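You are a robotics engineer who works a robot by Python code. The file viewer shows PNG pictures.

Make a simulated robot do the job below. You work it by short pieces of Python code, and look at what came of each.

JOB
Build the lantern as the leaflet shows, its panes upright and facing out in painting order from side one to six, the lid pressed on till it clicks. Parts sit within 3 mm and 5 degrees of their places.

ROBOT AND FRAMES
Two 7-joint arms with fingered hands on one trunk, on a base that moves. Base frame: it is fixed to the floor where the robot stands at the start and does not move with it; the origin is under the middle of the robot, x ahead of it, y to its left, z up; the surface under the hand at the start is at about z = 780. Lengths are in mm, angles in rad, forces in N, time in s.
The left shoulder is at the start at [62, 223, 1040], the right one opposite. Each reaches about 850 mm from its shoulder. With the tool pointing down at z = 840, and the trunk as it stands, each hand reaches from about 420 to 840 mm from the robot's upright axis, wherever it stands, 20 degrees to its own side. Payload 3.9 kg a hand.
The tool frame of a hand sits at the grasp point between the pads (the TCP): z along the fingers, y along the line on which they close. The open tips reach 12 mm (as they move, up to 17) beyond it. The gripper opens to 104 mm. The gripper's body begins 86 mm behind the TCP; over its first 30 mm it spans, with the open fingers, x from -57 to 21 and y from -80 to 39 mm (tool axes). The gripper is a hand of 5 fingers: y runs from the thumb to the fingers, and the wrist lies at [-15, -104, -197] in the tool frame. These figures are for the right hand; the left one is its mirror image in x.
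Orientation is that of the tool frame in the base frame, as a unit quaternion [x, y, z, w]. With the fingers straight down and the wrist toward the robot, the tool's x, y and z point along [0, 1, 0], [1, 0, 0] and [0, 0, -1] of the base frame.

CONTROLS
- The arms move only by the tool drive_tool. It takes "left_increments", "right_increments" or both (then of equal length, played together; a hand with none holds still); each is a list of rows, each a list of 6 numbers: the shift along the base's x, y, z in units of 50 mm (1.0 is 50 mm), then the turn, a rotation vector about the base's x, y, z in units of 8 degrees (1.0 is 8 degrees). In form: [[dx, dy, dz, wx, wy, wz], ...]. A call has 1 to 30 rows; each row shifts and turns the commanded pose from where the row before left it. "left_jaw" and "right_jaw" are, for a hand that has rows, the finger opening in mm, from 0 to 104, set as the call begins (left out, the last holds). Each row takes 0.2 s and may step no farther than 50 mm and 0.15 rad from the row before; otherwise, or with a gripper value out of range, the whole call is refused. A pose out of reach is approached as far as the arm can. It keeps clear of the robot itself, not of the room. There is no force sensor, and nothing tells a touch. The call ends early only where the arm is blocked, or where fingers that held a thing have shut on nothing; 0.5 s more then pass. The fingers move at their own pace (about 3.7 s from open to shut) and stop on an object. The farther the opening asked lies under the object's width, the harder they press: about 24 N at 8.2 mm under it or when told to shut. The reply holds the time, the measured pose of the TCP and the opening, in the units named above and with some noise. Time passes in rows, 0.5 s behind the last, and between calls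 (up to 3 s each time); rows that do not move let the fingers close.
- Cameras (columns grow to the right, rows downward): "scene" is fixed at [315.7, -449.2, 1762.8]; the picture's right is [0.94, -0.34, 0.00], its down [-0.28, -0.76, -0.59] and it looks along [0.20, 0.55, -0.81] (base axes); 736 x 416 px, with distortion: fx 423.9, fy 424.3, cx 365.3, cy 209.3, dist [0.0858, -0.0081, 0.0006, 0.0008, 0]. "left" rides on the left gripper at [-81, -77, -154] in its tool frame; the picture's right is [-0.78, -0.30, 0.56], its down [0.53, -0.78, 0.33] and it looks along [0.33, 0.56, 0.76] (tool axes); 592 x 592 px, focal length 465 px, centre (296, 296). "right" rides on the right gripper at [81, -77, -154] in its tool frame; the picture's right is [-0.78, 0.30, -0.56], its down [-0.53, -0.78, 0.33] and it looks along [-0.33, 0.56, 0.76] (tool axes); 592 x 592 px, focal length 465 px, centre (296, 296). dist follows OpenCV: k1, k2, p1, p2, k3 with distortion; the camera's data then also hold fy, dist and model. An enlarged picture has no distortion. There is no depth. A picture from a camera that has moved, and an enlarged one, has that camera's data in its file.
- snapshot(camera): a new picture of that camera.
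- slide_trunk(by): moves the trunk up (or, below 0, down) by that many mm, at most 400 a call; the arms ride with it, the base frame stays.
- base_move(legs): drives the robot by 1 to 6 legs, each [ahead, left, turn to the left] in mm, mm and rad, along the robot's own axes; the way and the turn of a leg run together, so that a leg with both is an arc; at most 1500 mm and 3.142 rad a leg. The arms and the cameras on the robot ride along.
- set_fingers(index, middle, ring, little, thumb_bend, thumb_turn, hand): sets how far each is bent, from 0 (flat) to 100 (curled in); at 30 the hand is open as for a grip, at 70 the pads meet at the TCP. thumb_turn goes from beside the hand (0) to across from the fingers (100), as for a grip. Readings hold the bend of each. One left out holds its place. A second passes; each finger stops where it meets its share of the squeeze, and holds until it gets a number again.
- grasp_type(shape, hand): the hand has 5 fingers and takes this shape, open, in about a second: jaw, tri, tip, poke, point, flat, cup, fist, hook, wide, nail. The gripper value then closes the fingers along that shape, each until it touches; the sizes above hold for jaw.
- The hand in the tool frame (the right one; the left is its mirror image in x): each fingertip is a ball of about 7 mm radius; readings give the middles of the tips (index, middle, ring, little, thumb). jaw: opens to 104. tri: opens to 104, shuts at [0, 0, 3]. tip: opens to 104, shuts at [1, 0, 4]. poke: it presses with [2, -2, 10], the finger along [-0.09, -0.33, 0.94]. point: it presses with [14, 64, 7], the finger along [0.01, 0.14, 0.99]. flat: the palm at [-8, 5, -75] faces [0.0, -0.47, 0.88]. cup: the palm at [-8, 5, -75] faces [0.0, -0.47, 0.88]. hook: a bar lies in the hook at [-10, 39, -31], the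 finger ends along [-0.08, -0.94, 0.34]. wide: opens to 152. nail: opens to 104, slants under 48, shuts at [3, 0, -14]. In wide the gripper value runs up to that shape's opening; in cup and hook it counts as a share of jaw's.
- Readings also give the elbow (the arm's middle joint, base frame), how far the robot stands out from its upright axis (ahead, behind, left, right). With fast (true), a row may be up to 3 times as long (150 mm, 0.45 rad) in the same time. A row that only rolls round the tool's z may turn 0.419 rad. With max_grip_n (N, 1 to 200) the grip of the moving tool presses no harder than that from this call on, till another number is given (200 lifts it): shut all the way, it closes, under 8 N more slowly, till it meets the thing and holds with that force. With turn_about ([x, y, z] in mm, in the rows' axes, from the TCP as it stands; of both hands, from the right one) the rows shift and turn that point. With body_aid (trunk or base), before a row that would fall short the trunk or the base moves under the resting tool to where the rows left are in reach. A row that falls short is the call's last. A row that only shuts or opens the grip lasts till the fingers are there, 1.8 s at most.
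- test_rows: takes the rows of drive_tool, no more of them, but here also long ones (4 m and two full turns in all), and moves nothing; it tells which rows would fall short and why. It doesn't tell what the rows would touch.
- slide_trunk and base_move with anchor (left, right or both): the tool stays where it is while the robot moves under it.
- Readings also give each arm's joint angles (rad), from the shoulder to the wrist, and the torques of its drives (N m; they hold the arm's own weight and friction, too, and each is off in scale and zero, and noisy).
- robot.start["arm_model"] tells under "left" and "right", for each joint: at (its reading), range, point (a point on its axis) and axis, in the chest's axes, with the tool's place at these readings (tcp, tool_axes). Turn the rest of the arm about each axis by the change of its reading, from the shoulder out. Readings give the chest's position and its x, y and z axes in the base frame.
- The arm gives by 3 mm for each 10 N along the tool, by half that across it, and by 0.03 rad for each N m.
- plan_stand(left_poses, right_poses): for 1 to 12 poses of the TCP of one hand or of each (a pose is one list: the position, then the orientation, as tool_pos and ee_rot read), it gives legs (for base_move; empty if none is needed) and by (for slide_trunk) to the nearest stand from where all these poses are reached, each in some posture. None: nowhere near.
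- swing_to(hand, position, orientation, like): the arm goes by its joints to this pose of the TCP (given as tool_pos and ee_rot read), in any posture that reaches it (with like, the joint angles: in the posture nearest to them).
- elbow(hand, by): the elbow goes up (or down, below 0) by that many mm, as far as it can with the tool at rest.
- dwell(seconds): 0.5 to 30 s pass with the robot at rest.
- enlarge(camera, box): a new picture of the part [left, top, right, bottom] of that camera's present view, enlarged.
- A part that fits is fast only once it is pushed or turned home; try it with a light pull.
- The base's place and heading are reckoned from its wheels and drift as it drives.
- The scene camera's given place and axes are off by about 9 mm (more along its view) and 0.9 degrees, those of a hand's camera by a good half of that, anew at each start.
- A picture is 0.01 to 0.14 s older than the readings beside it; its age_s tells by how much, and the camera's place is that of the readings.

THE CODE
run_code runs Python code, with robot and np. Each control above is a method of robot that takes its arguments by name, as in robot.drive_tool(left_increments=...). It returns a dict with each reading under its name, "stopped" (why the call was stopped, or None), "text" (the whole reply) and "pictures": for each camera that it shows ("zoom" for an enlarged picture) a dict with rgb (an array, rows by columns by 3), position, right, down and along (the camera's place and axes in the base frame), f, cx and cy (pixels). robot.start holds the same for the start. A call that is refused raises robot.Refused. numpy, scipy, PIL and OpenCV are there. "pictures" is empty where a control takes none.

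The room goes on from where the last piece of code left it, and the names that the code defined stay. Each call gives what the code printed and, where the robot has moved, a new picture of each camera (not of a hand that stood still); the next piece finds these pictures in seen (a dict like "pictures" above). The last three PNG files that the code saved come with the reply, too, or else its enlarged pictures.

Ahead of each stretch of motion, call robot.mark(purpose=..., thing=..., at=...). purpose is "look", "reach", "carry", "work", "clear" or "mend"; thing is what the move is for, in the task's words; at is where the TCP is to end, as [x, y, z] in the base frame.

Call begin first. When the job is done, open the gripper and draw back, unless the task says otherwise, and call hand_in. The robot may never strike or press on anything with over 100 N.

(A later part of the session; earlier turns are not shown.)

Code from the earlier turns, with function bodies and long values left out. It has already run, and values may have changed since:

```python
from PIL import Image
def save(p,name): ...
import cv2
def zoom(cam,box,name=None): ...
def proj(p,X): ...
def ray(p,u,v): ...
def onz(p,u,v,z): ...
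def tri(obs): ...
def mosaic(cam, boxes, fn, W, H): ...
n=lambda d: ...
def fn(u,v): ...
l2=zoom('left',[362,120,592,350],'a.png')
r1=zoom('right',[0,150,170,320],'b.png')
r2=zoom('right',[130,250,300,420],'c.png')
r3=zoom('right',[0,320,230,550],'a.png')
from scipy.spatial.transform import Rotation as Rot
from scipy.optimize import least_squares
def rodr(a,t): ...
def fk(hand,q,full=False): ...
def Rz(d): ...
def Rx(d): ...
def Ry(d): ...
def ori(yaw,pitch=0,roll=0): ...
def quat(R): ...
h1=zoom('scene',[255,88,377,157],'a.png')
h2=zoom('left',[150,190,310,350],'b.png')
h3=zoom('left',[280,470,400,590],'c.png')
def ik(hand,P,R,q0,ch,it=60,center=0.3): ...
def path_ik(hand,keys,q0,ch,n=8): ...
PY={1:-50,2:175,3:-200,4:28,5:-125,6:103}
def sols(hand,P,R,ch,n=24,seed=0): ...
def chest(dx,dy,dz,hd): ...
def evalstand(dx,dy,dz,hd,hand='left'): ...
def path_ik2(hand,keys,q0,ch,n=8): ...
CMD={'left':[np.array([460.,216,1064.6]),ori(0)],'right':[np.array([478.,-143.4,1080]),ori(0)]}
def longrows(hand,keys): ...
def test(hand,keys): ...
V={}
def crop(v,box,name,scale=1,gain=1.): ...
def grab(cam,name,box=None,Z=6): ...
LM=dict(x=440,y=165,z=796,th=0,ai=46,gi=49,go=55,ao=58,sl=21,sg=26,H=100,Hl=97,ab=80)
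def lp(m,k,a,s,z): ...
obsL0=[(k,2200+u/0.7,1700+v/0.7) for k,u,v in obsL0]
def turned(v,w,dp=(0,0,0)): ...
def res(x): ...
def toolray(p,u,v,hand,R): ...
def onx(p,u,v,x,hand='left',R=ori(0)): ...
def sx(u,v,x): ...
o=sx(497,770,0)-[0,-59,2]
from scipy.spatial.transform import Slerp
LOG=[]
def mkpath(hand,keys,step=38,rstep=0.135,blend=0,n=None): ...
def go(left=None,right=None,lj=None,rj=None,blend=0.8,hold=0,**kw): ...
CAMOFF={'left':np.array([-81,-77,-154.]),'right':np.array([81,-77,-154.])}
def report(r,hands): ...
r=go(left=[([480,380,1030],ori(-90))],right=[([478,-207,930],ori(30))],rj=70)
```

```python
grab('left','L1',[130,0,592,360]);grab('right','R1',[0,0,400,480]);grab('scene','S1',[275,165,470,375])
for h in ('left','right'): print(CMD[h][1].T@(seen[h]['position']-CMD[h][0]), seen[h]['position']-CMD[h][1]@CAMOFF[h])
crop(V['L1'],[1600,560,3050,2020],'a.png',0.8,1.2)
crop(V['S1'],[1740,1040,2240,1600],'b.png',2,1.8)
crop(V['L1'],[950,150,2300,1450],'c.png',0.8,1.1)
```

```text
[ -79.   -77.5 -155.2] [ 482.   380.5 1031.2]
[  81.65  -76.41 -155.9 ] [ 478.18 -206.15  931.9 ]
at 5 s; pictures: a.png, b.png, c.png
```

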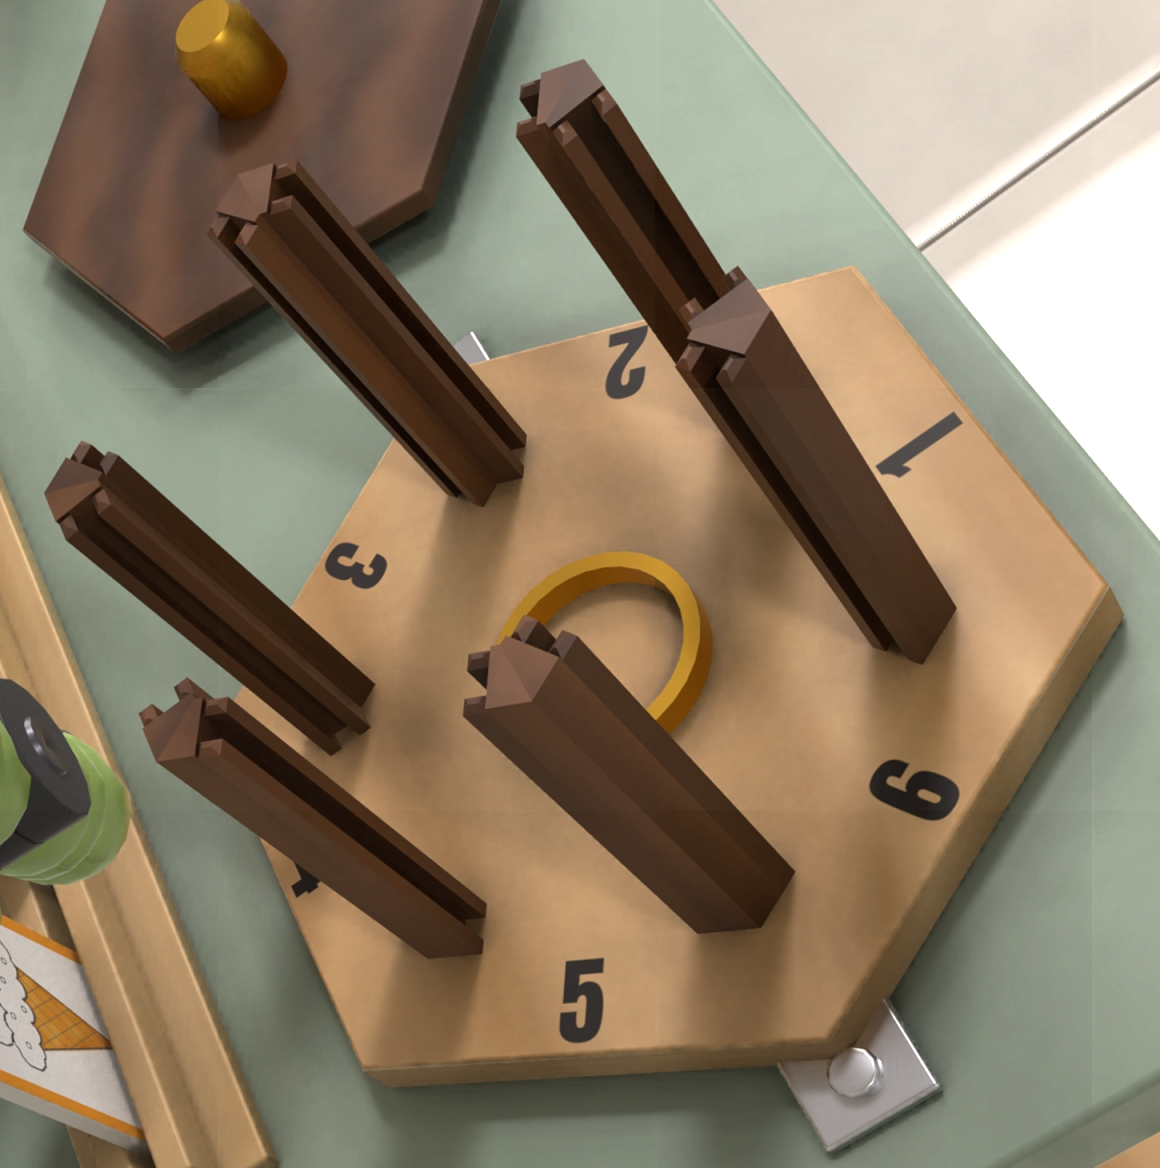

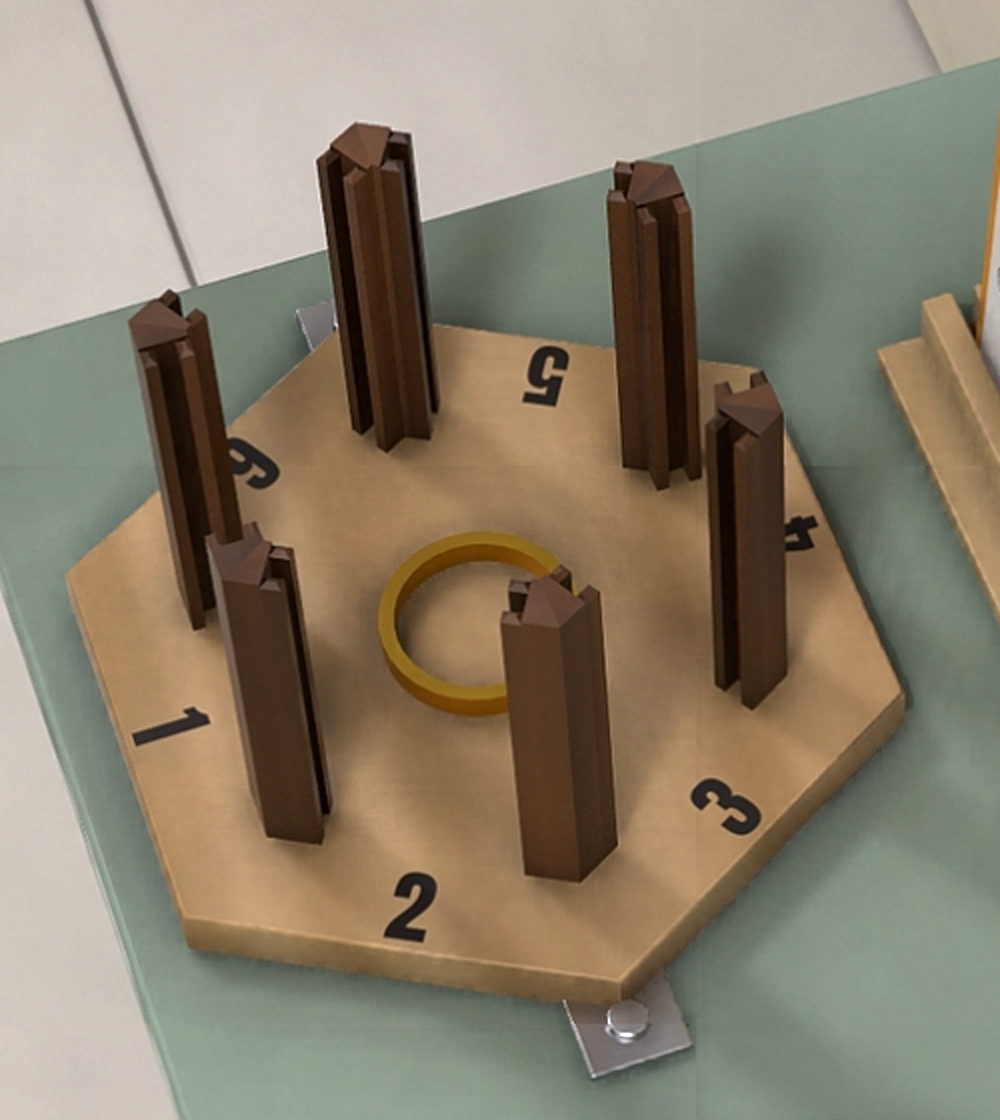

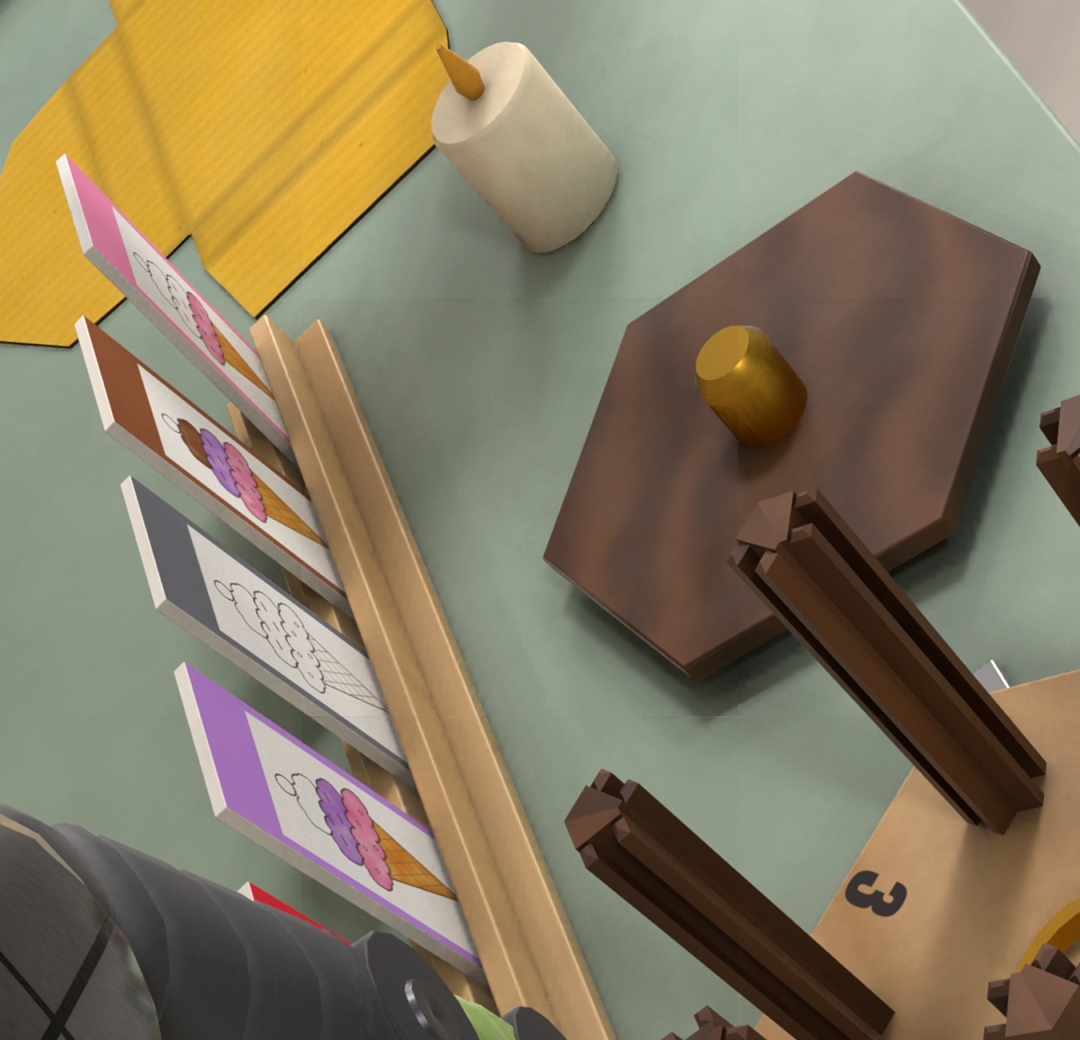

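```python
crop(V['S1'],[1940,1050,2740,2250],'a.png',1.25,1.7)
crop(V['R1'],[0,0,2400,2800],'b.png',0.5,1.1)
```

```text
at 5 s; pictures: a.png, b.png
```

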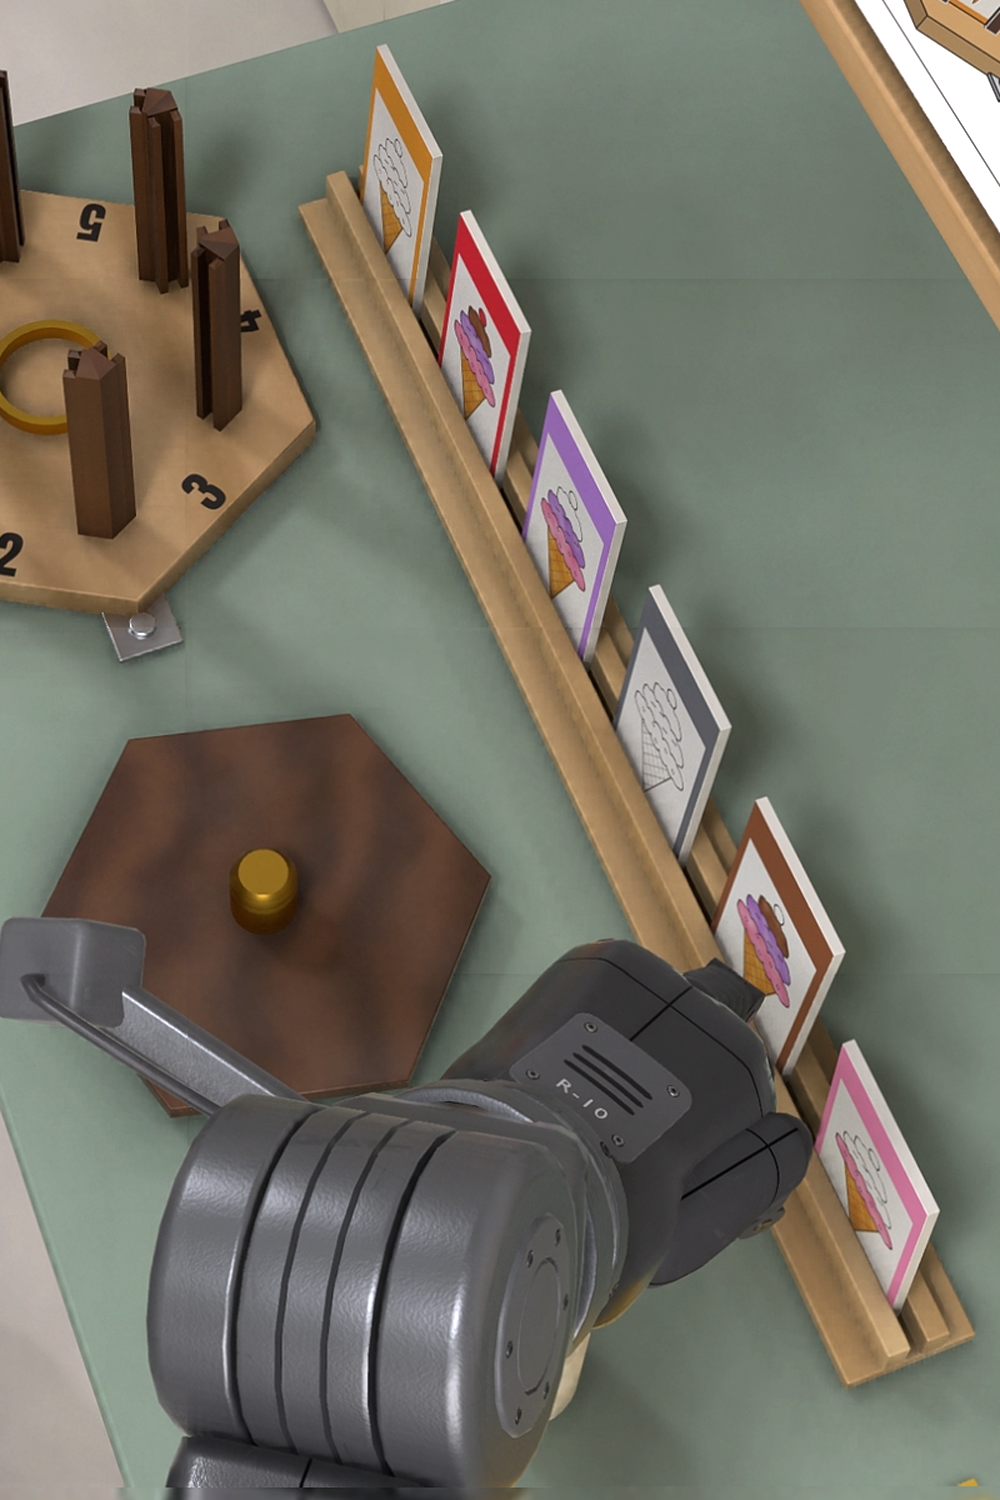

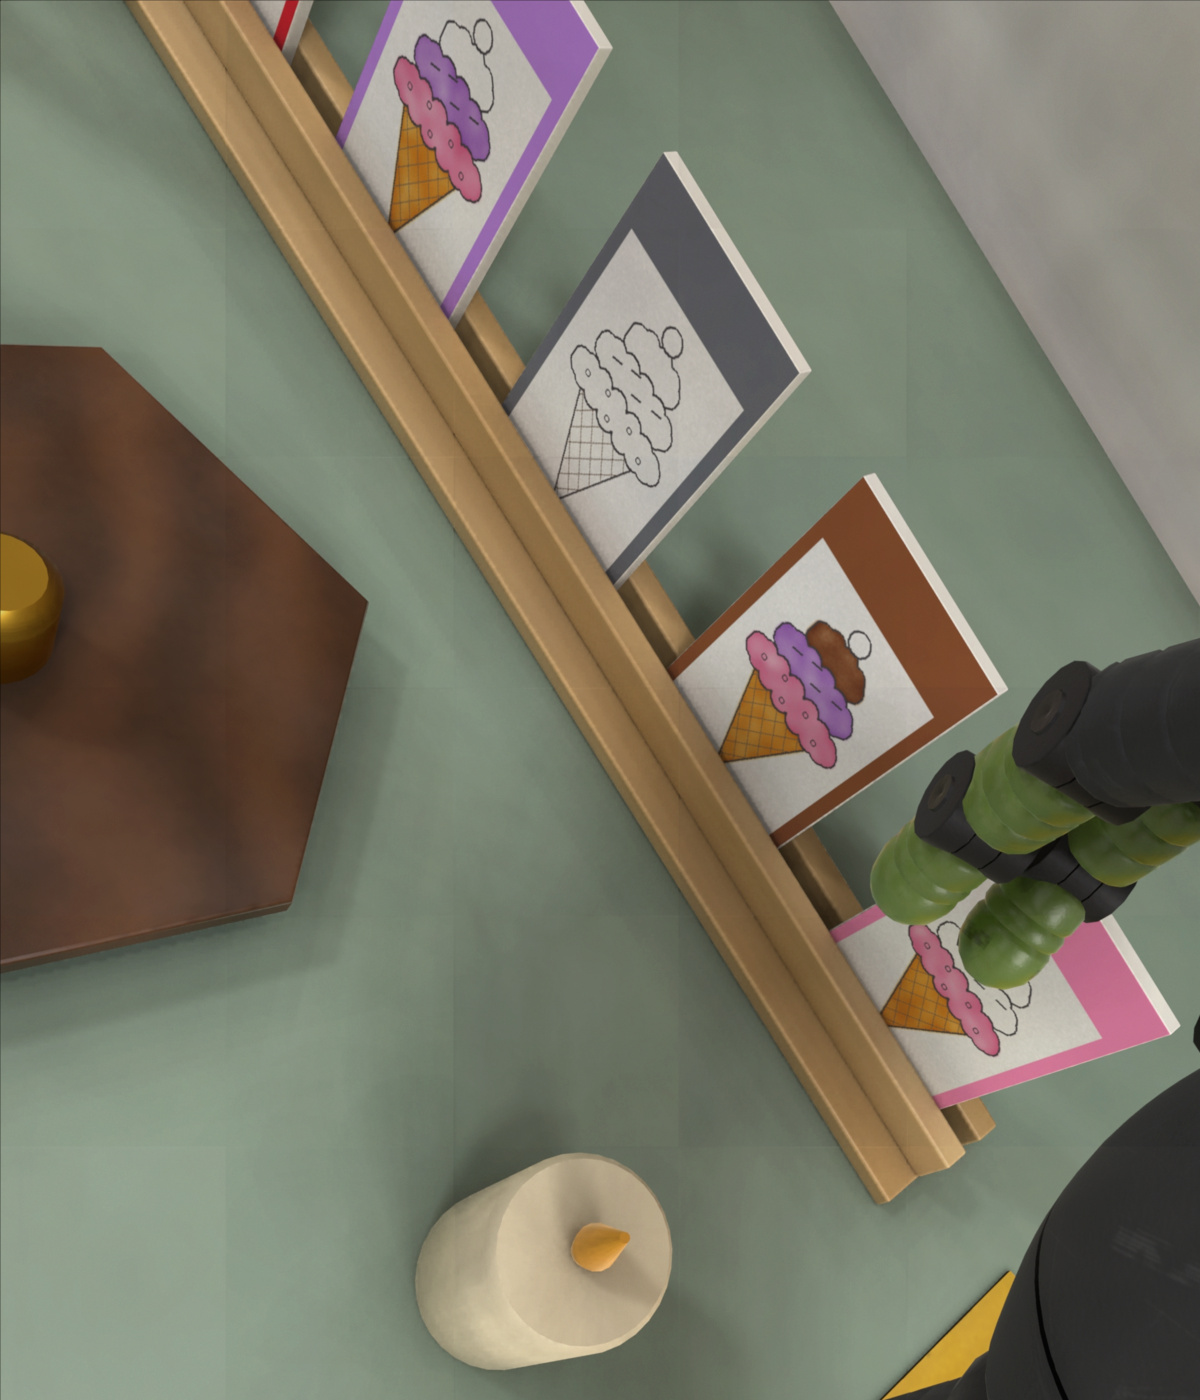

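```python
OBS=[]
def addobs(view,lst,off=(0,0),sc=1,via=None):
    for k,u,v in lst:
        if via is not None:
            s=V[view]['f']/via['f']; OBS.append((view,k,V[view]['cx']+s*(u+.5-via['cx']),V[view]['cy']+s*(v+.5-via['cy'])))
        else: OBS.append((view,k,off[0]+u/sc,off[1]+v/sc))
def pn(k,**kw): return [(('p',k,n),)+tuple(uv) for n,uv in kw.items()]
def ld(**kw): return [(('lid','BAFEDC'.index(n)),)+tuple(uv) for n,uv in kw.items()]
addobs('L0',[o for o in obsL0 if not (o[0][1]=='ai' and o[0][3]!=0)])
addobs('S1',pn(2,FL=(377,47),BL=(386,44),FR=(434,156),BR=(443,154),wL=(377,90),wR=(425,182))+pn(6,FL=(460,213),BL=(469,210),FR=(522,333),BR=(532,330),wL=(458,254),wR=(511,356))+pn(4,FL=(551,393),BL=(561,390),FR=(618,523),BR=(628,520),wL=(547,433),wR=(604,544))+pn(1,FL=(649,588),BL=(659,585),FR=(721,729),BR=(732,726),wL=(643,628),wR=(705,747))+pn(5,FL=(756,800),BL=(766,797),FR=(835,953),BR=(846,950),wL=(748,839),wR=(815,968))+pn(3,FL=(843,1044),BL=(855,1041),FR=(929,1214),BR=(940,1210),wL=(838,1078),wR=(910,1221))+ld(A=(351,714),B=(491,877),C=(410,1081),D=(168,1110),F=(129,740)),(1940,1050),1.25)
addobs('R1',pn(4,FR=(600,47),BR=(612,46),wR=(552,99))+pn(1,FL=(665,153),BL=(677,152),FR=(800,373),BR=(811,371),wL=(632,228),wR=(744,411))+pn(5,FL=(864,477),BL=(874,473),FR=(998,694),BR=(1008,688),wL=(823,538),wR=(934,717))+pn(3,FR=(1171,1034),BR=(1180,1026),wR=(1102,1038))+ld(A=(102,347),B=(368,602),C=(290,903))+[(('f','flame'),625,1238)],(0,0),0.5)
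addobs('L1',pn(3,FR=(66,154),BR=(57,160),FL=(93,245),BL=(84,252),wR=(114,208),wL=(137,285))+pn(5,FR=(85,316),BR=(75,323),FL=(115,424),BL=(105,431),wR=(137,363),wL=(165,455))+pn(1,FR=(131,476),BR=(121,484),FL=(167,601),BL=(157,610),wR=(187,524),wL=(219,630))+pn(4,FR=(186,662),BR=(175,671),FL=(228,809),BL=(217,819),wR=(245,711),wL=(282,835))+ld(B=(543,557),C=(628,325),D=(856,171),E=(1032,251),F=(944,518),A=(688,667))+[(('f','flame'),441,48)],(950,150),0.8)
addobs('L1',[((1,'ab','c',0),855,267),((6,'ab','c',0),1108,586),((5,'ab','c',0),832,1039),((4,'ab','c',0),365,1069),((6,'ab','c','-tb'),1124,620),((4,'ab','c','-tb'),386,1088),
((6,'ao','c',0),956,608),((6,'ao','sl',0),922,664),((6,'ao','c','H'),771,310),((5,'ao','c',0),762,927),((6,'ao','-sl',0),795,874),((5,'ao','sl',0),699,933),((5,'ao','c','H'),530,702),
((4,'ao','c',0),429,957),((5,'ao','-sl',0),483,953),((4,'ao','c','H'),161,762),((4,'ao','-sl',0),333,755),((4,'gi','-sl',0),364,735),((4,'ai','-sl',0),370,727),((3,'ai','sl',0),375,685),((3,'ao','c','H'),45,494),
((3,'ai','-sl',0),483,506),((2,'ai','c',0),498,484),((2,'ai','sl',0),523,478),((2,'ao','sl',0),526,435),((2,'ao','c','H'),239,174),((1,'ao','c','H'),584,60)],(1600,560),0.8)
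addobs('S1',[((6,'ab','c',0),66,577),((1,'ab','c',0),185,915),((2,'ab','c',0),622,981),((3,'ab','c',0),903,692),((1,'ab','c','-tb'),189,948),((1,'ao','c',0),266,837),((2,'ao','-sl',0),322,844),((1,'ao','c','H'),220,578),((2,'ao','c',0),581,882),((2,'ao','sl',0),526,875),((3,'ao','-sl',0),619,847),((2,'ao','c','H'),557,627),((3,'ao','sl',0),751,710),((3,'ao','c',0),787,676),((3,'ao','c','H'),783,410),((5,'ai','-sl',0),623,467),((4,'ai','sl',0),657,490),((4,'ao','sl',0),702,477),((4,'ao','c','H'),672,165),((6,'ai','-sl',0),386,452),((5,'ai','c',0),403,437),((5,'ai','sl',0),431,439),((5,'ao','c','H'),359,122),((1,'ao','-sl',0),193,630),((6,'ao','c','H'),129,321)],(1740,1040),2)
addobs('L0',pn(2,FL=(37,413),BL=(31,406),FR=(179,318),BR=(175,310),wL=(69,429),wR=(190,352))+pn(6,FL=(252,269),BL=(247,262),FR=(418,161),BR=(414,152),wL=(281,293),wR=(420,203))+pn(4,FL=(503,104),BL=(497,96),wL=(526,136)),via=l2)
addobs('R0',pn(4,FR=(165,195),BR=(173,185),wR=(130,228))+pn(1,FL=(274,263),BL=(281,253),FR=(489,399),BR=(497,389),wL=(268,311),wR=(448,422)),via=r1)
addobs('R0',pn(5,FL=(133,109),BL=(139,99),FR=(319,227),BR=(326,216),wL=(117,147),wR=(274,243))+pn(3,FL=(390,308),BL=(396,298),FR=(555,412),BR=(561,402),wL=(358,332),wR=(509,417)),via=r2)
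addobs('R0',ld(B=(144,74),C=(214,289),D=(22,502))+[(('f','flame'),508,393)],via=r3)
# nominal camera axes in tool frame
def camR(v): return np.array([v['right'],v['down'],v['along']]).T
def orth(M): u,_,vt=np.linalg.svd(M); return u@vt
def meas(r,h): return np.array(r[h+'_tool_pos']),Rot.from_quat(r[h+'_ee_rot']).as_matrix()
def fkbase(r,h):
    p,R=fk(h,r[h+'_joint angles']);A=np.array(r['chest axes']).T; return A@p+r['chest position'],orth(A@R)
for nm,h,r,cmd in [('L0','left',robot.start,([460,216,1064.6],ori(0))),('R0','right',robot.start,([478,-143.4,1080],ori(0))),('L1','left',LOG[-1],CMD['left']),('R1','right',LOG[-1],CMD['right'])]:
    v=V[nm];v['r']={k:x for k,x in r.items() if k!='pictures'};v['cmd']=(np.array(cmd[0],float),cmd[1].copy())
    P,R=meas(r,h);Pf,Rf=fkbase(r,h)
    print(nm,'tool',P-cmd[0],'cam',v['position']-R@CAMOFF[h]-cmd[0],'fk',Pf-cmd[0],np.degrees(Rot.from_matrix(R@cmd[1].T).as_rotvec()),np.degrees(Rot.from_matrix(Rf@cmd[1].T).as_rotvec()));print((R.T@camR(v)).round(4).tolist())
```

```text
L0 tool [ 1.   1.1 -0.7] cam [ 3.78  0.08 -0.22] fk [-1.71 -0.45  2.06] [-0.08  0.08  0.  ] [-0.01 -0.06 -0.04]
[[-0.7745, 0.5364, 0.3353], [-0.2965, -0.7759, 0.5568], [0.5588, 0.3318, 0.76]]
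R0 tool [1.4 0.2 0.1] cam [-0.22  0.22 -0.32] fk [-1.08 -0.88  2.73] [0.08 0.08 0.  ] [-0.03 -0.09  0.06]
[[-0.7747, -0.5355, -0.3362], [0.2945, -0.776, 0.5577], [-0.5595, 0.333, 0.759]]
L1 tool [-0.5  0.1 -1.6] cam [2.15 0.03 1.52] fk [-0.6  -0.17  3.02] [-0.11 -0.11 -0.11] [-0.16 -0.12  0.04]
[[-0.7774, 0.5347, 0.3314], [-0.2973, -0.7766, 0.5555], [0.5544, 0.3333, 0.7626]]
R1 tool [-0.1  0.6  0.2] cam [-0.54 -0.01  1.58] fk [ 0.19 -0.41  4.66] [-0.14  0.21 -0.26] [-0.04 -0.02 -0.26]
[[-0.7767, -0.5345, -0.3333], [0.2966, -0.777, 0.5552], [-0.5557, 0.3324, 0.762]]
at 5 s; pictures: none, as the robot has not moved
```

```python
CN={'left':orth(np.array([[-0.776,0.5353,0.334],[-0.2962,-0.7764,0.5563],[0.5571,0.3326,0.761]]))}
CN['right']=np.diag([-1,1,1])@CN['left']@np.diag([-1,1,1])
def setprior(v):
    h=v['cam'];r=v['r'];P,R=meas(r,h);Pf,Rf=fkbase(r,h)
    Rm=orth(R+Rf+camR(v)@CN[h].T)
    v['P0']=0.5*v['cmd'][0]+0.3*P+0.2*(v['position']-Rm@CAMOFF[h]);v['R0']=Rm
for nm in ('L0','R0','L1','R1'): setprior(V[nm])
PAR={'he_left':np.zeros(6),'he_right':np.zeros(6),'he_scene':np.zeros(6),'lid':np.array([455,-44,795,-12,75.]),'flame':np.array([478,-207,845.]),'pd':np.array([54,4,4.5,20.]),'rack':np.array([885,0.]),'fs':np.zeros(3)}
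LM['tb']=12;LK=list(LM);PAR['lan']=np.array([LM[k] for k in LK],float)
for k in PY:PAR['p%d'%k]=np.array([595,PY[k],0.])
for nm in ('L0','R0','L1','R1'):PAR['v'+nm]=np.zeros(6)
def rv(d): return cv2.Rodrigues(np.radians(np.array(d,float)))[0]
def toolpose(nm,par=None):
    par=par or PAR;v=V[nm];d=par.get('v'+nm,np.zeros(6));return v['P0']+d[:3],rv(d[3:])@v['R0']
def cam(nm,par=None):
    par=par or PAR;v=V[nm];he=par['he_'+v['cam']]
    if v['cam']=='scene': P=v['position']+he[:3];R=rv(he[3:])@orth(camR(v))
    else:
        Pt,Rt=toolpose(nm,par);P=Pt+Rt@(CAMOFF[v['cam']]+he[:3]);R=Rt@rv(he[3:])@CN[v['cam']]
    return dict(position=P,right=R[:,0],down=R[:,1],along=R[:,2],f=v['f']*(1+par['fs'][['left','right','scene'].index(v['cam'])]/100),cx=v['cx'],cy=v['cy'],rgb=v['rgb'])
PH=100.
def panelocal(n,pd):
    W,T,b,tb=pd  # local: x = back (away from face), y = picture-left, z = up, origin top centre
    return np.array({'FL':(-T/2,W/2,0),'FR':(-T/2,-W/2,0),'BL':(T/2,W/2,0),'BR':(T/2,-W/2,0),'wL':(-T/2,W/2-b,-tb),'wR':(-T/2,-W/2+b,-tb)}[n])
def panepose(k,par=None):
    par=par or PAR;p=par['p%d'%k];return np.array([p[0],p[1],par['rack'][0]]),rv([0,0,par['rack'][1]])@rv([0,p[2],0])
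def point(k,par):
    if k[0]=='p':P,R=panepose(k[1],par);return P+R@panelocal(k[2],par['pd'])
    if k[0]=='lid':l=par['lid'];a=np.radians(l[3]+60*k[1]);return l[:3]+l[4]*np.array([np.cos(a),np.sin(a),0])
    if k[0]=='f':return par[k[1]]
    return lp(dict(zip(LK,par['lan'])),*k)
EXTRA=[]
def BA(fsig=0.05,show=True):
    keys=list(PAR);ix=np.cumsum([0]+[len(PAR[k]) for k in keys])
    un=lambda x:{k:x[ix[i]:ix[i+1]] for i,k in enumerate(keys)}
    views=sorted({o[0] for o in OBS});ob={n:[o for o in OBS if o[0]==n] for n in views};uk={o[1] for o in OBS}
    def res(x):
        par=un(x);pts={k:point(k,par) for k in uk};out=[]
        for n in views: out.append(((proj(cam(n,par),[pts[o[1]] for o in ob[n]])-[o[2:] for o in ob[n]])/2).ravel())
        for f in EXTRA: out.append(f(par))
        out+=[par['he_left']/[3,3,3,.35,.35,.35],par['he_right']/[3,3,3,.35,.35,.35],par['he_scene']/[9,9,9,.7,.7,.7],par['fs']/fsig]
        for k in keys:
            if k[0]=='v':out.append(par[k]/[.7,.7,.7,.08,.08,.08])
        return np.concatenate(out)
    s=least_squares(res,np.concatenate([PAR[k] for k in keys]),loss='soft_l1',f_scale=2,max_nfev=25);PAR.update(un(s.x));LM.update(zip(LK,PAR['lan']))
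    sd=un(np.sqrt(np.diag(np.linalg.pinv(s.jac.T@s.jac))))
    if show:
        for k in keys:print(k,PAR[k],'+-',sd[k])
        print(LK)
    i=0
    for n in views:
        e=s.fun[i:i+2*len(ob[n])].reshape(-1,2)*2;i+=2*len(ob[n]);print(n,round(e.std(),2),[(o[1],x.round(0).tolist()) for o,x in zip(ob[n],e) if np.abs(x).max()>6])
BA()
```

```text
he_left [ 3.86  4.37  2.86  0.2   0.23 -0.4 ] +- [1.04 1.08 2.28 0.07 0.07 0.18]
he_right [ 1.27  2.94  0.2   0.2  -0.23 -0.03] +- [1.58 1.65 2.26 0.15 0.13 0.19]
he_scene [-1.64 -3.9   1.87 -0.48 -0.31 -0.38] +- [3.29 3.28 3.54 0.15 0.14 0.18]
lid [456.23 -43.89 795.96 -12.57  75.35] +- [1.13 1.17 2.66 0.19 0.28]
flame [ 479.98 -206.03  844.89] +- [1.51 1.61 2.62]
pd [53.4   3.44  3.69 18.68] +- [0.2  0.09 0.07 0.14]
rack [887.04   0.29] +- [2.51 0.2 ]
fs [0.01 0.01 0.  ] +- [0.05 0.05 0.05]
lan [452.56 175.35 795.57   0.4   50.54  53.14  58.31  61.1   23.02  27.41 102.07 101.28  84.2   13.43] +- [0.79 0.79 2.67 0.18 0.2  0.25 0.24 0.22 0.1  0.24 0.44 0.54 0.31 0.63]
p1 [595.44 -49.58   3.33] +- [1.11 1.16 0.61]
p2 [593.71 186.23   2.94] +- [0.78 0.77 0.97]
p3 [ 587.14 -207.06   -2.52] +- [1.48 1.62 0.67]
p4 [594.96  29.08   3.77] +- [0.95 0.98 0.63]
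p5 [ 596.03 -128.22    2.87] +- [1.29 1.38 0.64]
p6 [594.39 107.65   3.49] +- [0.85 0.84 0.95]
vL0 [-0.46 -0.1  -0.23  0.03  0.02  0.02] +- [0.74 0.69 0.55 0.07 0.07 0.06]
vR0 [ 0.    0.65 -0.28 -0.    0.03 -0.01] +- [0.63 0.68 0.59 0.07 0.08 0.07]
vL1 [ 0.36 -0.65  0.12 -0.01  0.03 -0.01] +- [0.72 0.79 0.55 0.06 0.07 0.06]
vR1 [ 0.35 -0.19  0.35 -0.01 -0.01  0.01] +- [0.66 0.63 0.6  0.07 0.08 0.07]
['x', 'y', 'z', 'th', 'ai', 'gi', 'go', 'ao', 'sl', 'sg', 'H', 'Hl', 'ab', 'tb']
L0 1.71 [((3, 'go', 'sg', 0), [-0.0, -7.0])]
L1 1.69 [((4, 'ab', 'c', '-tb'), [9.0, -1.0])]
R0 2.88 [(('p', 3, 'wL'), [18.0, 1.0])]
R1 1.31 []
S1 0.94 []
at 5 s; pictures: none, as the robot has not moved
```

```python
OBS[:]=[o for o in OBS if not(o[0]=='R0' and o[1]==('p',3,'wL'))]
def show(nm,ctr,half,name=None,segs=(),balls=(),pts=(),size=700,gain=1.2):
    c=cam(nm)
    if len(ctr)==3:
        half=half*c['f']/((np.array(ctr)-c['position'])@c['along']);ctr=proj(c,ctr)[0]
    x0,y0=int(ctr[0]-half),int(ctr[1]-half);s=round(size/(2*half),2)
    im=cv2.warpAffine(c['rgb'] if s>0.7 else cv2.GaussianBlur(c['rgb'],(0,0),0.4/s),np.float32([[s,0,-s*x0],[0,s,-s*y0]]),(size,size),flags=cv2.INTER_CUBIC)
    im=np.ascontiguousarray(np.clip(255*(im/255.*gain)**0.8,0,255).astype(np.uint8))
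    T=lambda X:tuple(np.clip((proj(c,X)[0]-[x0,y0])*s*16,-1e6,1e6).round().astype(int).tolist())
    for sg in segs: cv2.line(im,T(sg[0]),T(sg[1]),sg[2] if len(sg)>2 else (0,255,255),1,cv2.LINE_AA,4)
    for X,rad in balls:
        d=X-c['position'];d/=np.linalg.norm(d);a=np.cross(d,[0,0,1.]);a/=np.linalg.norm(a);b=np.cross(d,a)
        for t in np.linspace(0,6.28,40): cv2.circle(im,T(X+rad*(a*np.cos(t)+b*np.sin(t))),16,(255,0,0),-1,cv2.LINE_AA,4)
    for X in pts: cv2.circle(im,T(X),32,(255,0,255),-1,cv2.LINE_AA,4)
    print(nm,name,'off',(x0,y0),'scale',s)
    if name: Image.fromarray(im).save(name)
    return im
def tips(nm):
    P,R=toolpose(nm);return [P+R@t for t in V[nm]['r'][V[nm]['cam']+'_fingertips']]
def row(ims,name): Image.fromarray(np.hstack(ims)).save(name)
t=tips('R1');B=[(x,7) for x in t]
row([show('R1',(t[0]+t[1])/2,22,balls=B,size=500),show('R1',t[4],22,balls=B,size=500),show('L1',(t[0]+t[1])/2,35,balls=B,size=500)],'a.png')
t=tips('L1');B=[(x,7) for x in t]
grab('scene','S1b',[262,70,384,139])
row([show('L1',t[1],35,balls=B,size=500),show('L0',tips('L0')[4],22,balls=[(tips('L0')[4],7)],size=500),show('S1b',t[1],45,balls=B,size=500)],'b.png')
```

```text
R1 None off (1620, 1559) scale 0.86
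R1 None off (1149, 2615) scale 0.67
L1 None off (983, -88) scale 1.49
L1 None off (1071, 1273) scale 0.56
L0 None off (1764, 2859) scale 0.61
S1b None off (1824, 640) scale 2.31
at 5 s; pictures: a.png, b.png
```

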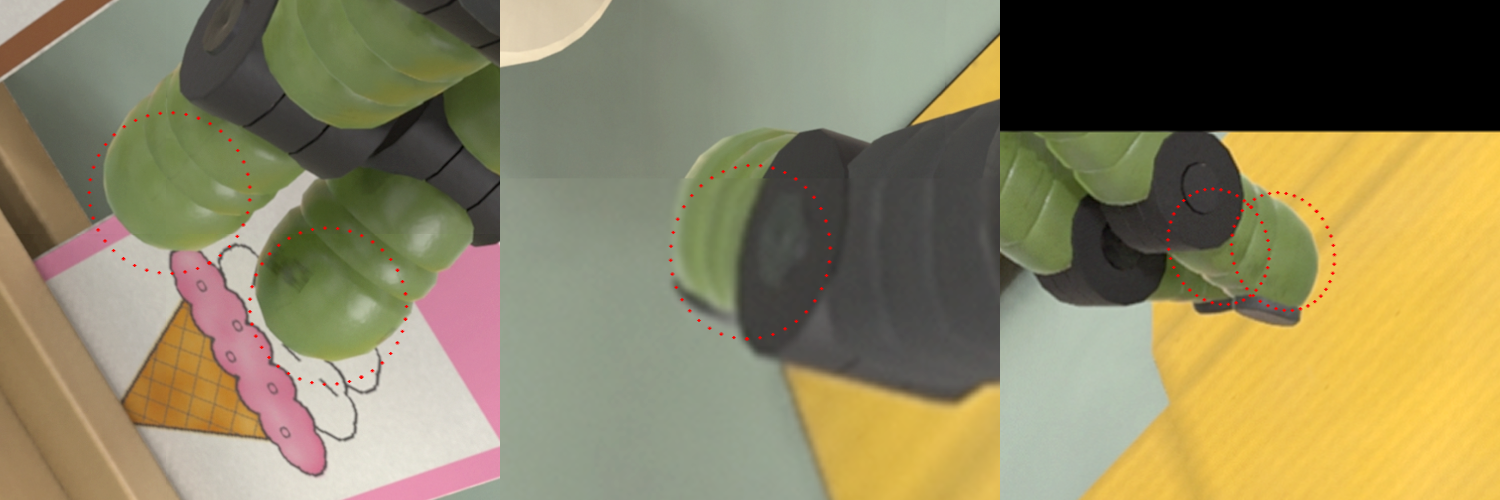

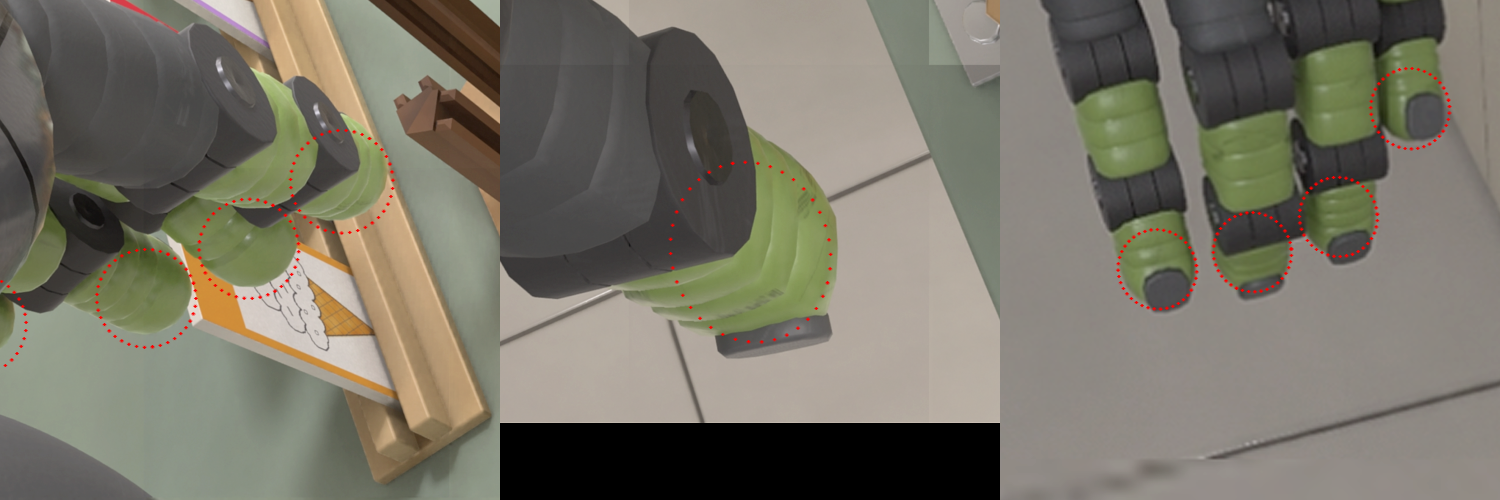

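```python
TIPOBS=[]
def tipobs(view,owner,i,u,v,off,sc): TIPOBS.append((view,owner,i,off[0]+u/sc,off[1]+v/sc))
tipobs('R1','R1',0,180,176,(1620,1559),.86);tipobs('R1','R1',1,333,286,(1620,1559),.86);tipobs('R1','R1',4,262,228,(1149,2615),.67)
tipobs('L1','L1',0,337,170,(1071,1273),.56);tipobs('L1','L1',1,248,238,(1071,1273),.56);tipobs('L1','L1',2,144,287,(1071,1273),.56);tipobs('L0','L0',4,250,255,(1764,2859),.61)
tipobs('S1b','L1',0,158,266,(1824,640),2.31);tipobs('S1b','L1',3,413,103,(1824,640),2.31);tipobs('L1','R1',0,262,252,(983,-88),1.49)
def tipres(par):
    out=[]
    for view,ow,i,u,v in TIPOBS:
        P,R=toolpose(ow,par);X=P+R@V[ow]['r'][V[ow]['cam']+'_fingertips'][i];c=cam(view,par)
        out.append((proj(c,X)[0]-[u,v])*((X-c['position'])@c['along'])/c['f']/0.7)
    return np.concatenate(out)
EXTRA[:]=[tipres];BA()
def circ(c,r,n=36): 
    P=[np.array(c)+r*np.array([np.cos(t),np.sin(t),0]) for t in np.linspace(0,2*np.pi,n+1)];return [(P[i],P[i+1]) for i in range(0,n,2)]
f=PAR['flame'];zt=LM['z']-LM['tb']
sg=circ([f[0],f[1],zt],18)+circ([f[0],f[1],zt+45],18)
Lc=np.array([LM['x'],LM['y'],LM['z']]);sr=circ(Lc+[0,0,6],19.5)+circ(Lc+[0,0,6],23.5)+circ(Lc,19.5)
row([show('R1',f-[0,0,35],35,segs=sg,size=500),show('L1',f-[0,0,35],45,segs=sg,size=500),show('L1',Lc,32,segs=sr,size=500)],'a.png')
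row([show('S0',(378*6,86*6),120,size=500),show('L0',(45*6,165*6),200,size=500),show('R0',(470*6,170*6),750,size=500)],'b.png')
```

```text
he_left [ 4.7   3.34  3.84  0.2   0.22 -0.22] +- [0.52 0.53 0.64 0.07 0.07 0.11]
he_right [ 1.63  1.42  0.93  0.24 -0.22  0.14] +- [0.74 0.62 0.66 0.14 0.12 0.13]
he_scene [-6.84 -7.31  1.15 -0.34 -0.46 -0.53] +- [2.45 2.51 2.45 0.15 0.12 0.12]
lid [454.97 -43.98 793.83 -12.75  75.59] +- [0.59 0.56 0.74 0.13 0.17]
flame [ 478.32 -206.81  842.88] +- [0.74 0.74 0.81]
pd [53.58  3.44  3.73 18.71] +- [0.13 0.09 0.07 0.13]
rack [885.18   0.11] +- [0.63 0.14]
fs [-0.    0.01 -0.  ] +- [0.05 0.05 0.05]
lan [452.08 176.02 793.54   0.22  50.69  53.28  58.48  61.28  23.09  27.48 102.31 101.51  84.45  13.45] +- [0.5  0.48 0.74 0.11 0.14 0.2  0.17 0.13 0.07 0.23 0.33 0.46 0.19 0.64]
p1 [594.68 -50.15   3.53] +- [0.59 0.55 0.61]
p2 [593.75 186.51   3.3 ] +- [0.56 0.51 0.96]
p3 [ 585.85 -208.22   -2.44] +- [0.75 0.74 0.73]
p4 [594.45  28.79   3.84] +- [0.54 0.51 0.63]
p5 [ 595.04 -129.06    3.09] +- [0.66 0.62 0.64]
p6 [594.18 107.65   3.88] +- [0.55 0.49 0.96]
vL0 [-0.27 -0.1  -0.12  0.05  0.02  0.02] +- [0.53 0.54 0.5  0.07 0.06 0.06]
vR0 [ 0.25  0.25 -0.12 -0.01  0.01 -0.02] +- [0.56 0.54 0.5  0.07 0.07 0.07]
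vL1 [-0.01 -0.07  0.09 -0.01  0.04 -0.03] +- [0.58 0.59 0.49 0.06 0.07 0.06]
vR1 [ 0.06 -0.04  0.14 -0.    0.    0.01] +- [0.56 0.55 0.49 0.07 0.07 0.07]
['x', 'y', 'z', 'th', 'ai', 'gi', 'go', 'ao', 'sl', 'sg', 'H', 'Hl', 'ab', 'tb']
L0 1.71 [((3, 'go', 'sg', 0), [-0.0, -7.0])]
L1 1.68 [((4, 'ab', 'c', '-tb'), [9.0, -1.0])]
R0 1.42 []
R1 1.31 []
S1 0.9 []
R1 None off (756, 2174) scale 0.72
L1 None off (1405, 132) scale 1.34
L1 None off (2166, 1202) scale 1.3
S0 None off (2148, 396) scale 2.08
L0 None off (70, 790) scale 1.25
R0 None off (2070, 270) scale 0.33
at 5 s; pictures: a.png, b.png
```

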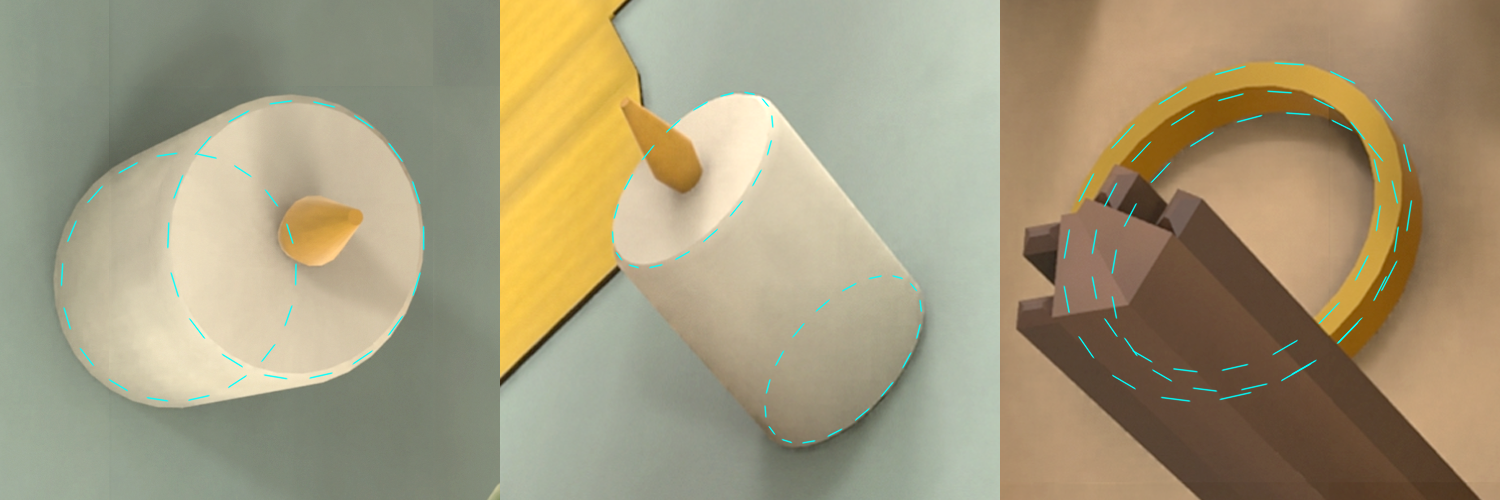

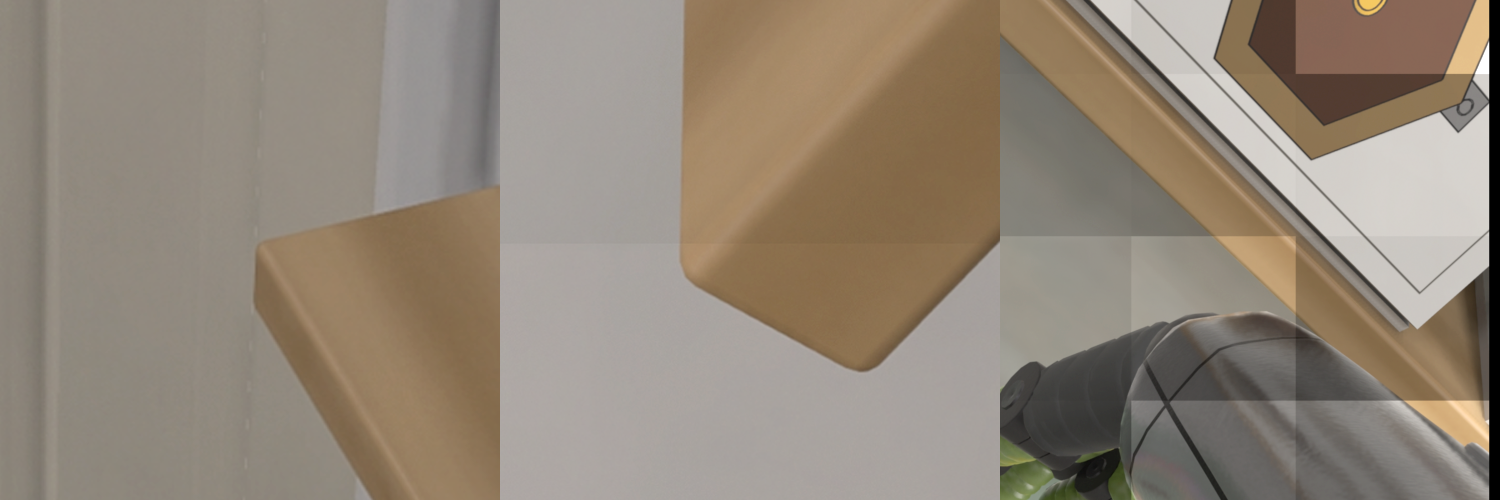

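```python
print('shelf top',tri([(cam('S0'),2148+258/2.08,396+243/2.08),(cam('L0'),70+182/1.25,790+277/1.25)]),'bottom',tri([(cam('S0'),2148+254/2.08,396+306/2.08),(cam('L0'),70+365/1.25,790+375/1.25)]))
print(test('right',[([478.3,-206.8,822],ori(30)),([478,-190,900],ori(30)),([455,60,960],ori(55)),([452,176,960],ori(60)),([452,176,835],ori(60))])['text'])
r=go(right=[([478.3,-206.8,822],ori(30),30)],rj=56)
r=go(right=[(CMD['right'][0],None)],rj=0,max_grip_n=10,hold=2)
def view(h,nm,ctr=None,half=60):
    r=LOG[-1]
    if h=='scene':
        c=cam('S1')
    else:
        V[nm]=dict(V['L1' if h=='left' else 'R1'],P0=CMD[h][0],R0=CMD[h][1]);PAR.pop('v'+nm,None);c=cam(nm)
    boxes=[]
    for X in np.atleast_2d(ctr):
        u=proj(c,X)[0]/6;hh=half*c['f']/6/((X-c['position'])@c['along']);boxes.append([u[0]-hh,u[1]-hh,u[0]+hh,u[1]+hh])
    b=np.array(boxes);v=grab(h,nm,[b[:,0].min(),b[:,1].min(),b[:,2].max(),b[:,3].max()])
    v['r']=r
    if h!='scene': v['cmd']=(CMD[h][0].copy(),CMD[h][1].copy());setprior(v)
    return v
```

```text
shelf top (array([ 634.17,  306.04, 1118.96]), [0.0015412455962370204, 0.0015412455961370465]) bottom (array([ 633.75,  305.66, 1104.53]), [0.037513544194089324, 0.03751354419447437])
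every row is in reach
right fingertips at the last pose, as now bent (base frame): [[466.0, 216.0, 832.0], [482.0, 207.0, 832.0], [471.0, 157.0, 891.0], [480.0, 150.0, 898.0], [431.0, 138.0, 833.0]]
t 5.9 stopped: None chest [25.4, 0.0, 1047.1]
right cmd [ 478.3 -206.8  822. ] meas-cmd [ 1.5 -0.2  0.9] rot err [-0.14  0.21 -0.26] gap 55.2
  bend [48.0, 49.0, 95.0, 96.0, 49.0, 100.0] tips [[9.0, 35.3, 3.9], [-9.4, 35.2, 4.0], [-24.6, -7.2, -55.3], [-36.8, -7.4, -61.8], [0.4, -36.4, 3.1]]
  q [1.422, 1.133, -1.239, 2.147, -1.977, 1.1, -2.618] tau [10.29, 3.77, 7.55, 1.3, -0.27, -0.54, 0.02] elbow [211.6, -512.9, 995.7]
t 8.0 stopped: None chest [25.4, 0.0, 1047.1]
right cmd [ 478.3 -206.8  822. ] meas-cmd [ 0.7 -0.4  1.2] rot err [-0.14  0.21 -0.26] gap 31.9
  bend [58.0, 59.0, 100.0, 100.0, 57.0, 100.0] tips [[8.7, 21.7, 3.5], [-8.9, 21.0, 4.3], [-24.4, -7.1, -62.7], [-36.1, -7.1, -68.5], [0.1, -24.0, 2.0]]
  q [1.422, 1.133, -1.239, 2.145, -1.977, 1.1, -2.62] tau [10.95, 3.04, 7.69, 1.12, -0.17, -0.49, -0.05] elbow [211.6, -512.9, 995.7]
at 8 s; pictures: scene, right
```

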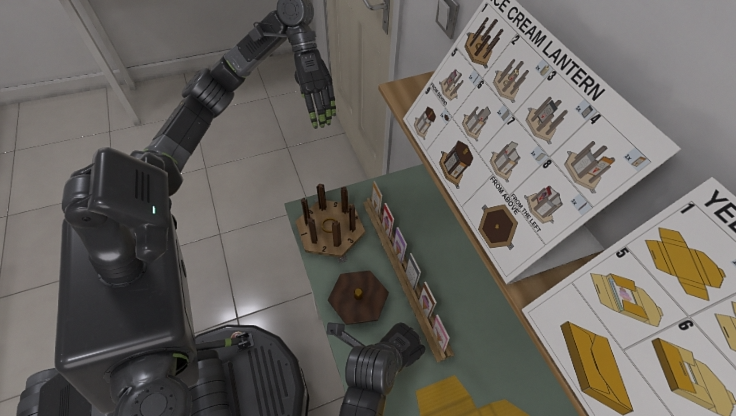

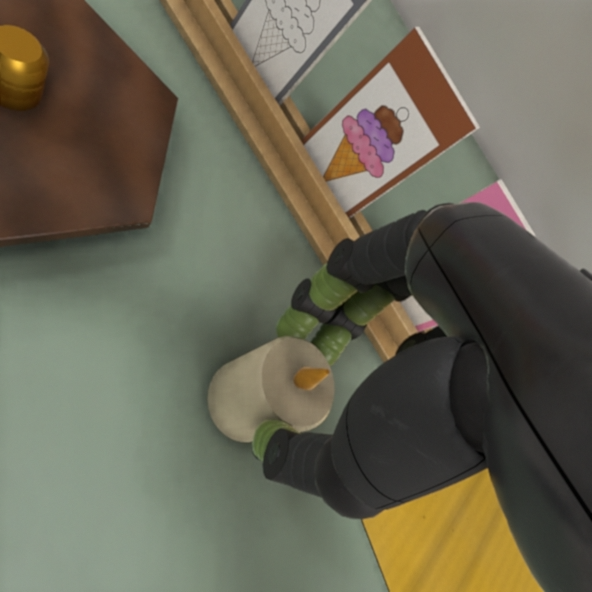

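```python
view('right','R2',CMD['right'][0],90)
grab('left','L1b',[150,0,330,110]);V['L1b'].update(P0=V['L1']['P0'],R0=V['L1']['R0'],r=LOG[-1]);PAR['vL1b']=PAR['vL1'].copy()
P,R=toolpose('R2');c=P+R@[0,-1,0]
sg=circ([c[0],c[1],780],18.5)+circ([c[0],c[1],825],18.5);B=[(x,7) for x in tips('R2')]
row([show('R2',P+[0,0,15],70,segs=sg,balls=B,size=750),show('L1b',P+[0,0,15],70,segs=sg,balls=B,size=750)],'a.png')
```

```text
R2 None off (805, 1145) scale 0.34
L1b None off (1212, -74) scale 1.25
at 8 s; pictures: a.png
```

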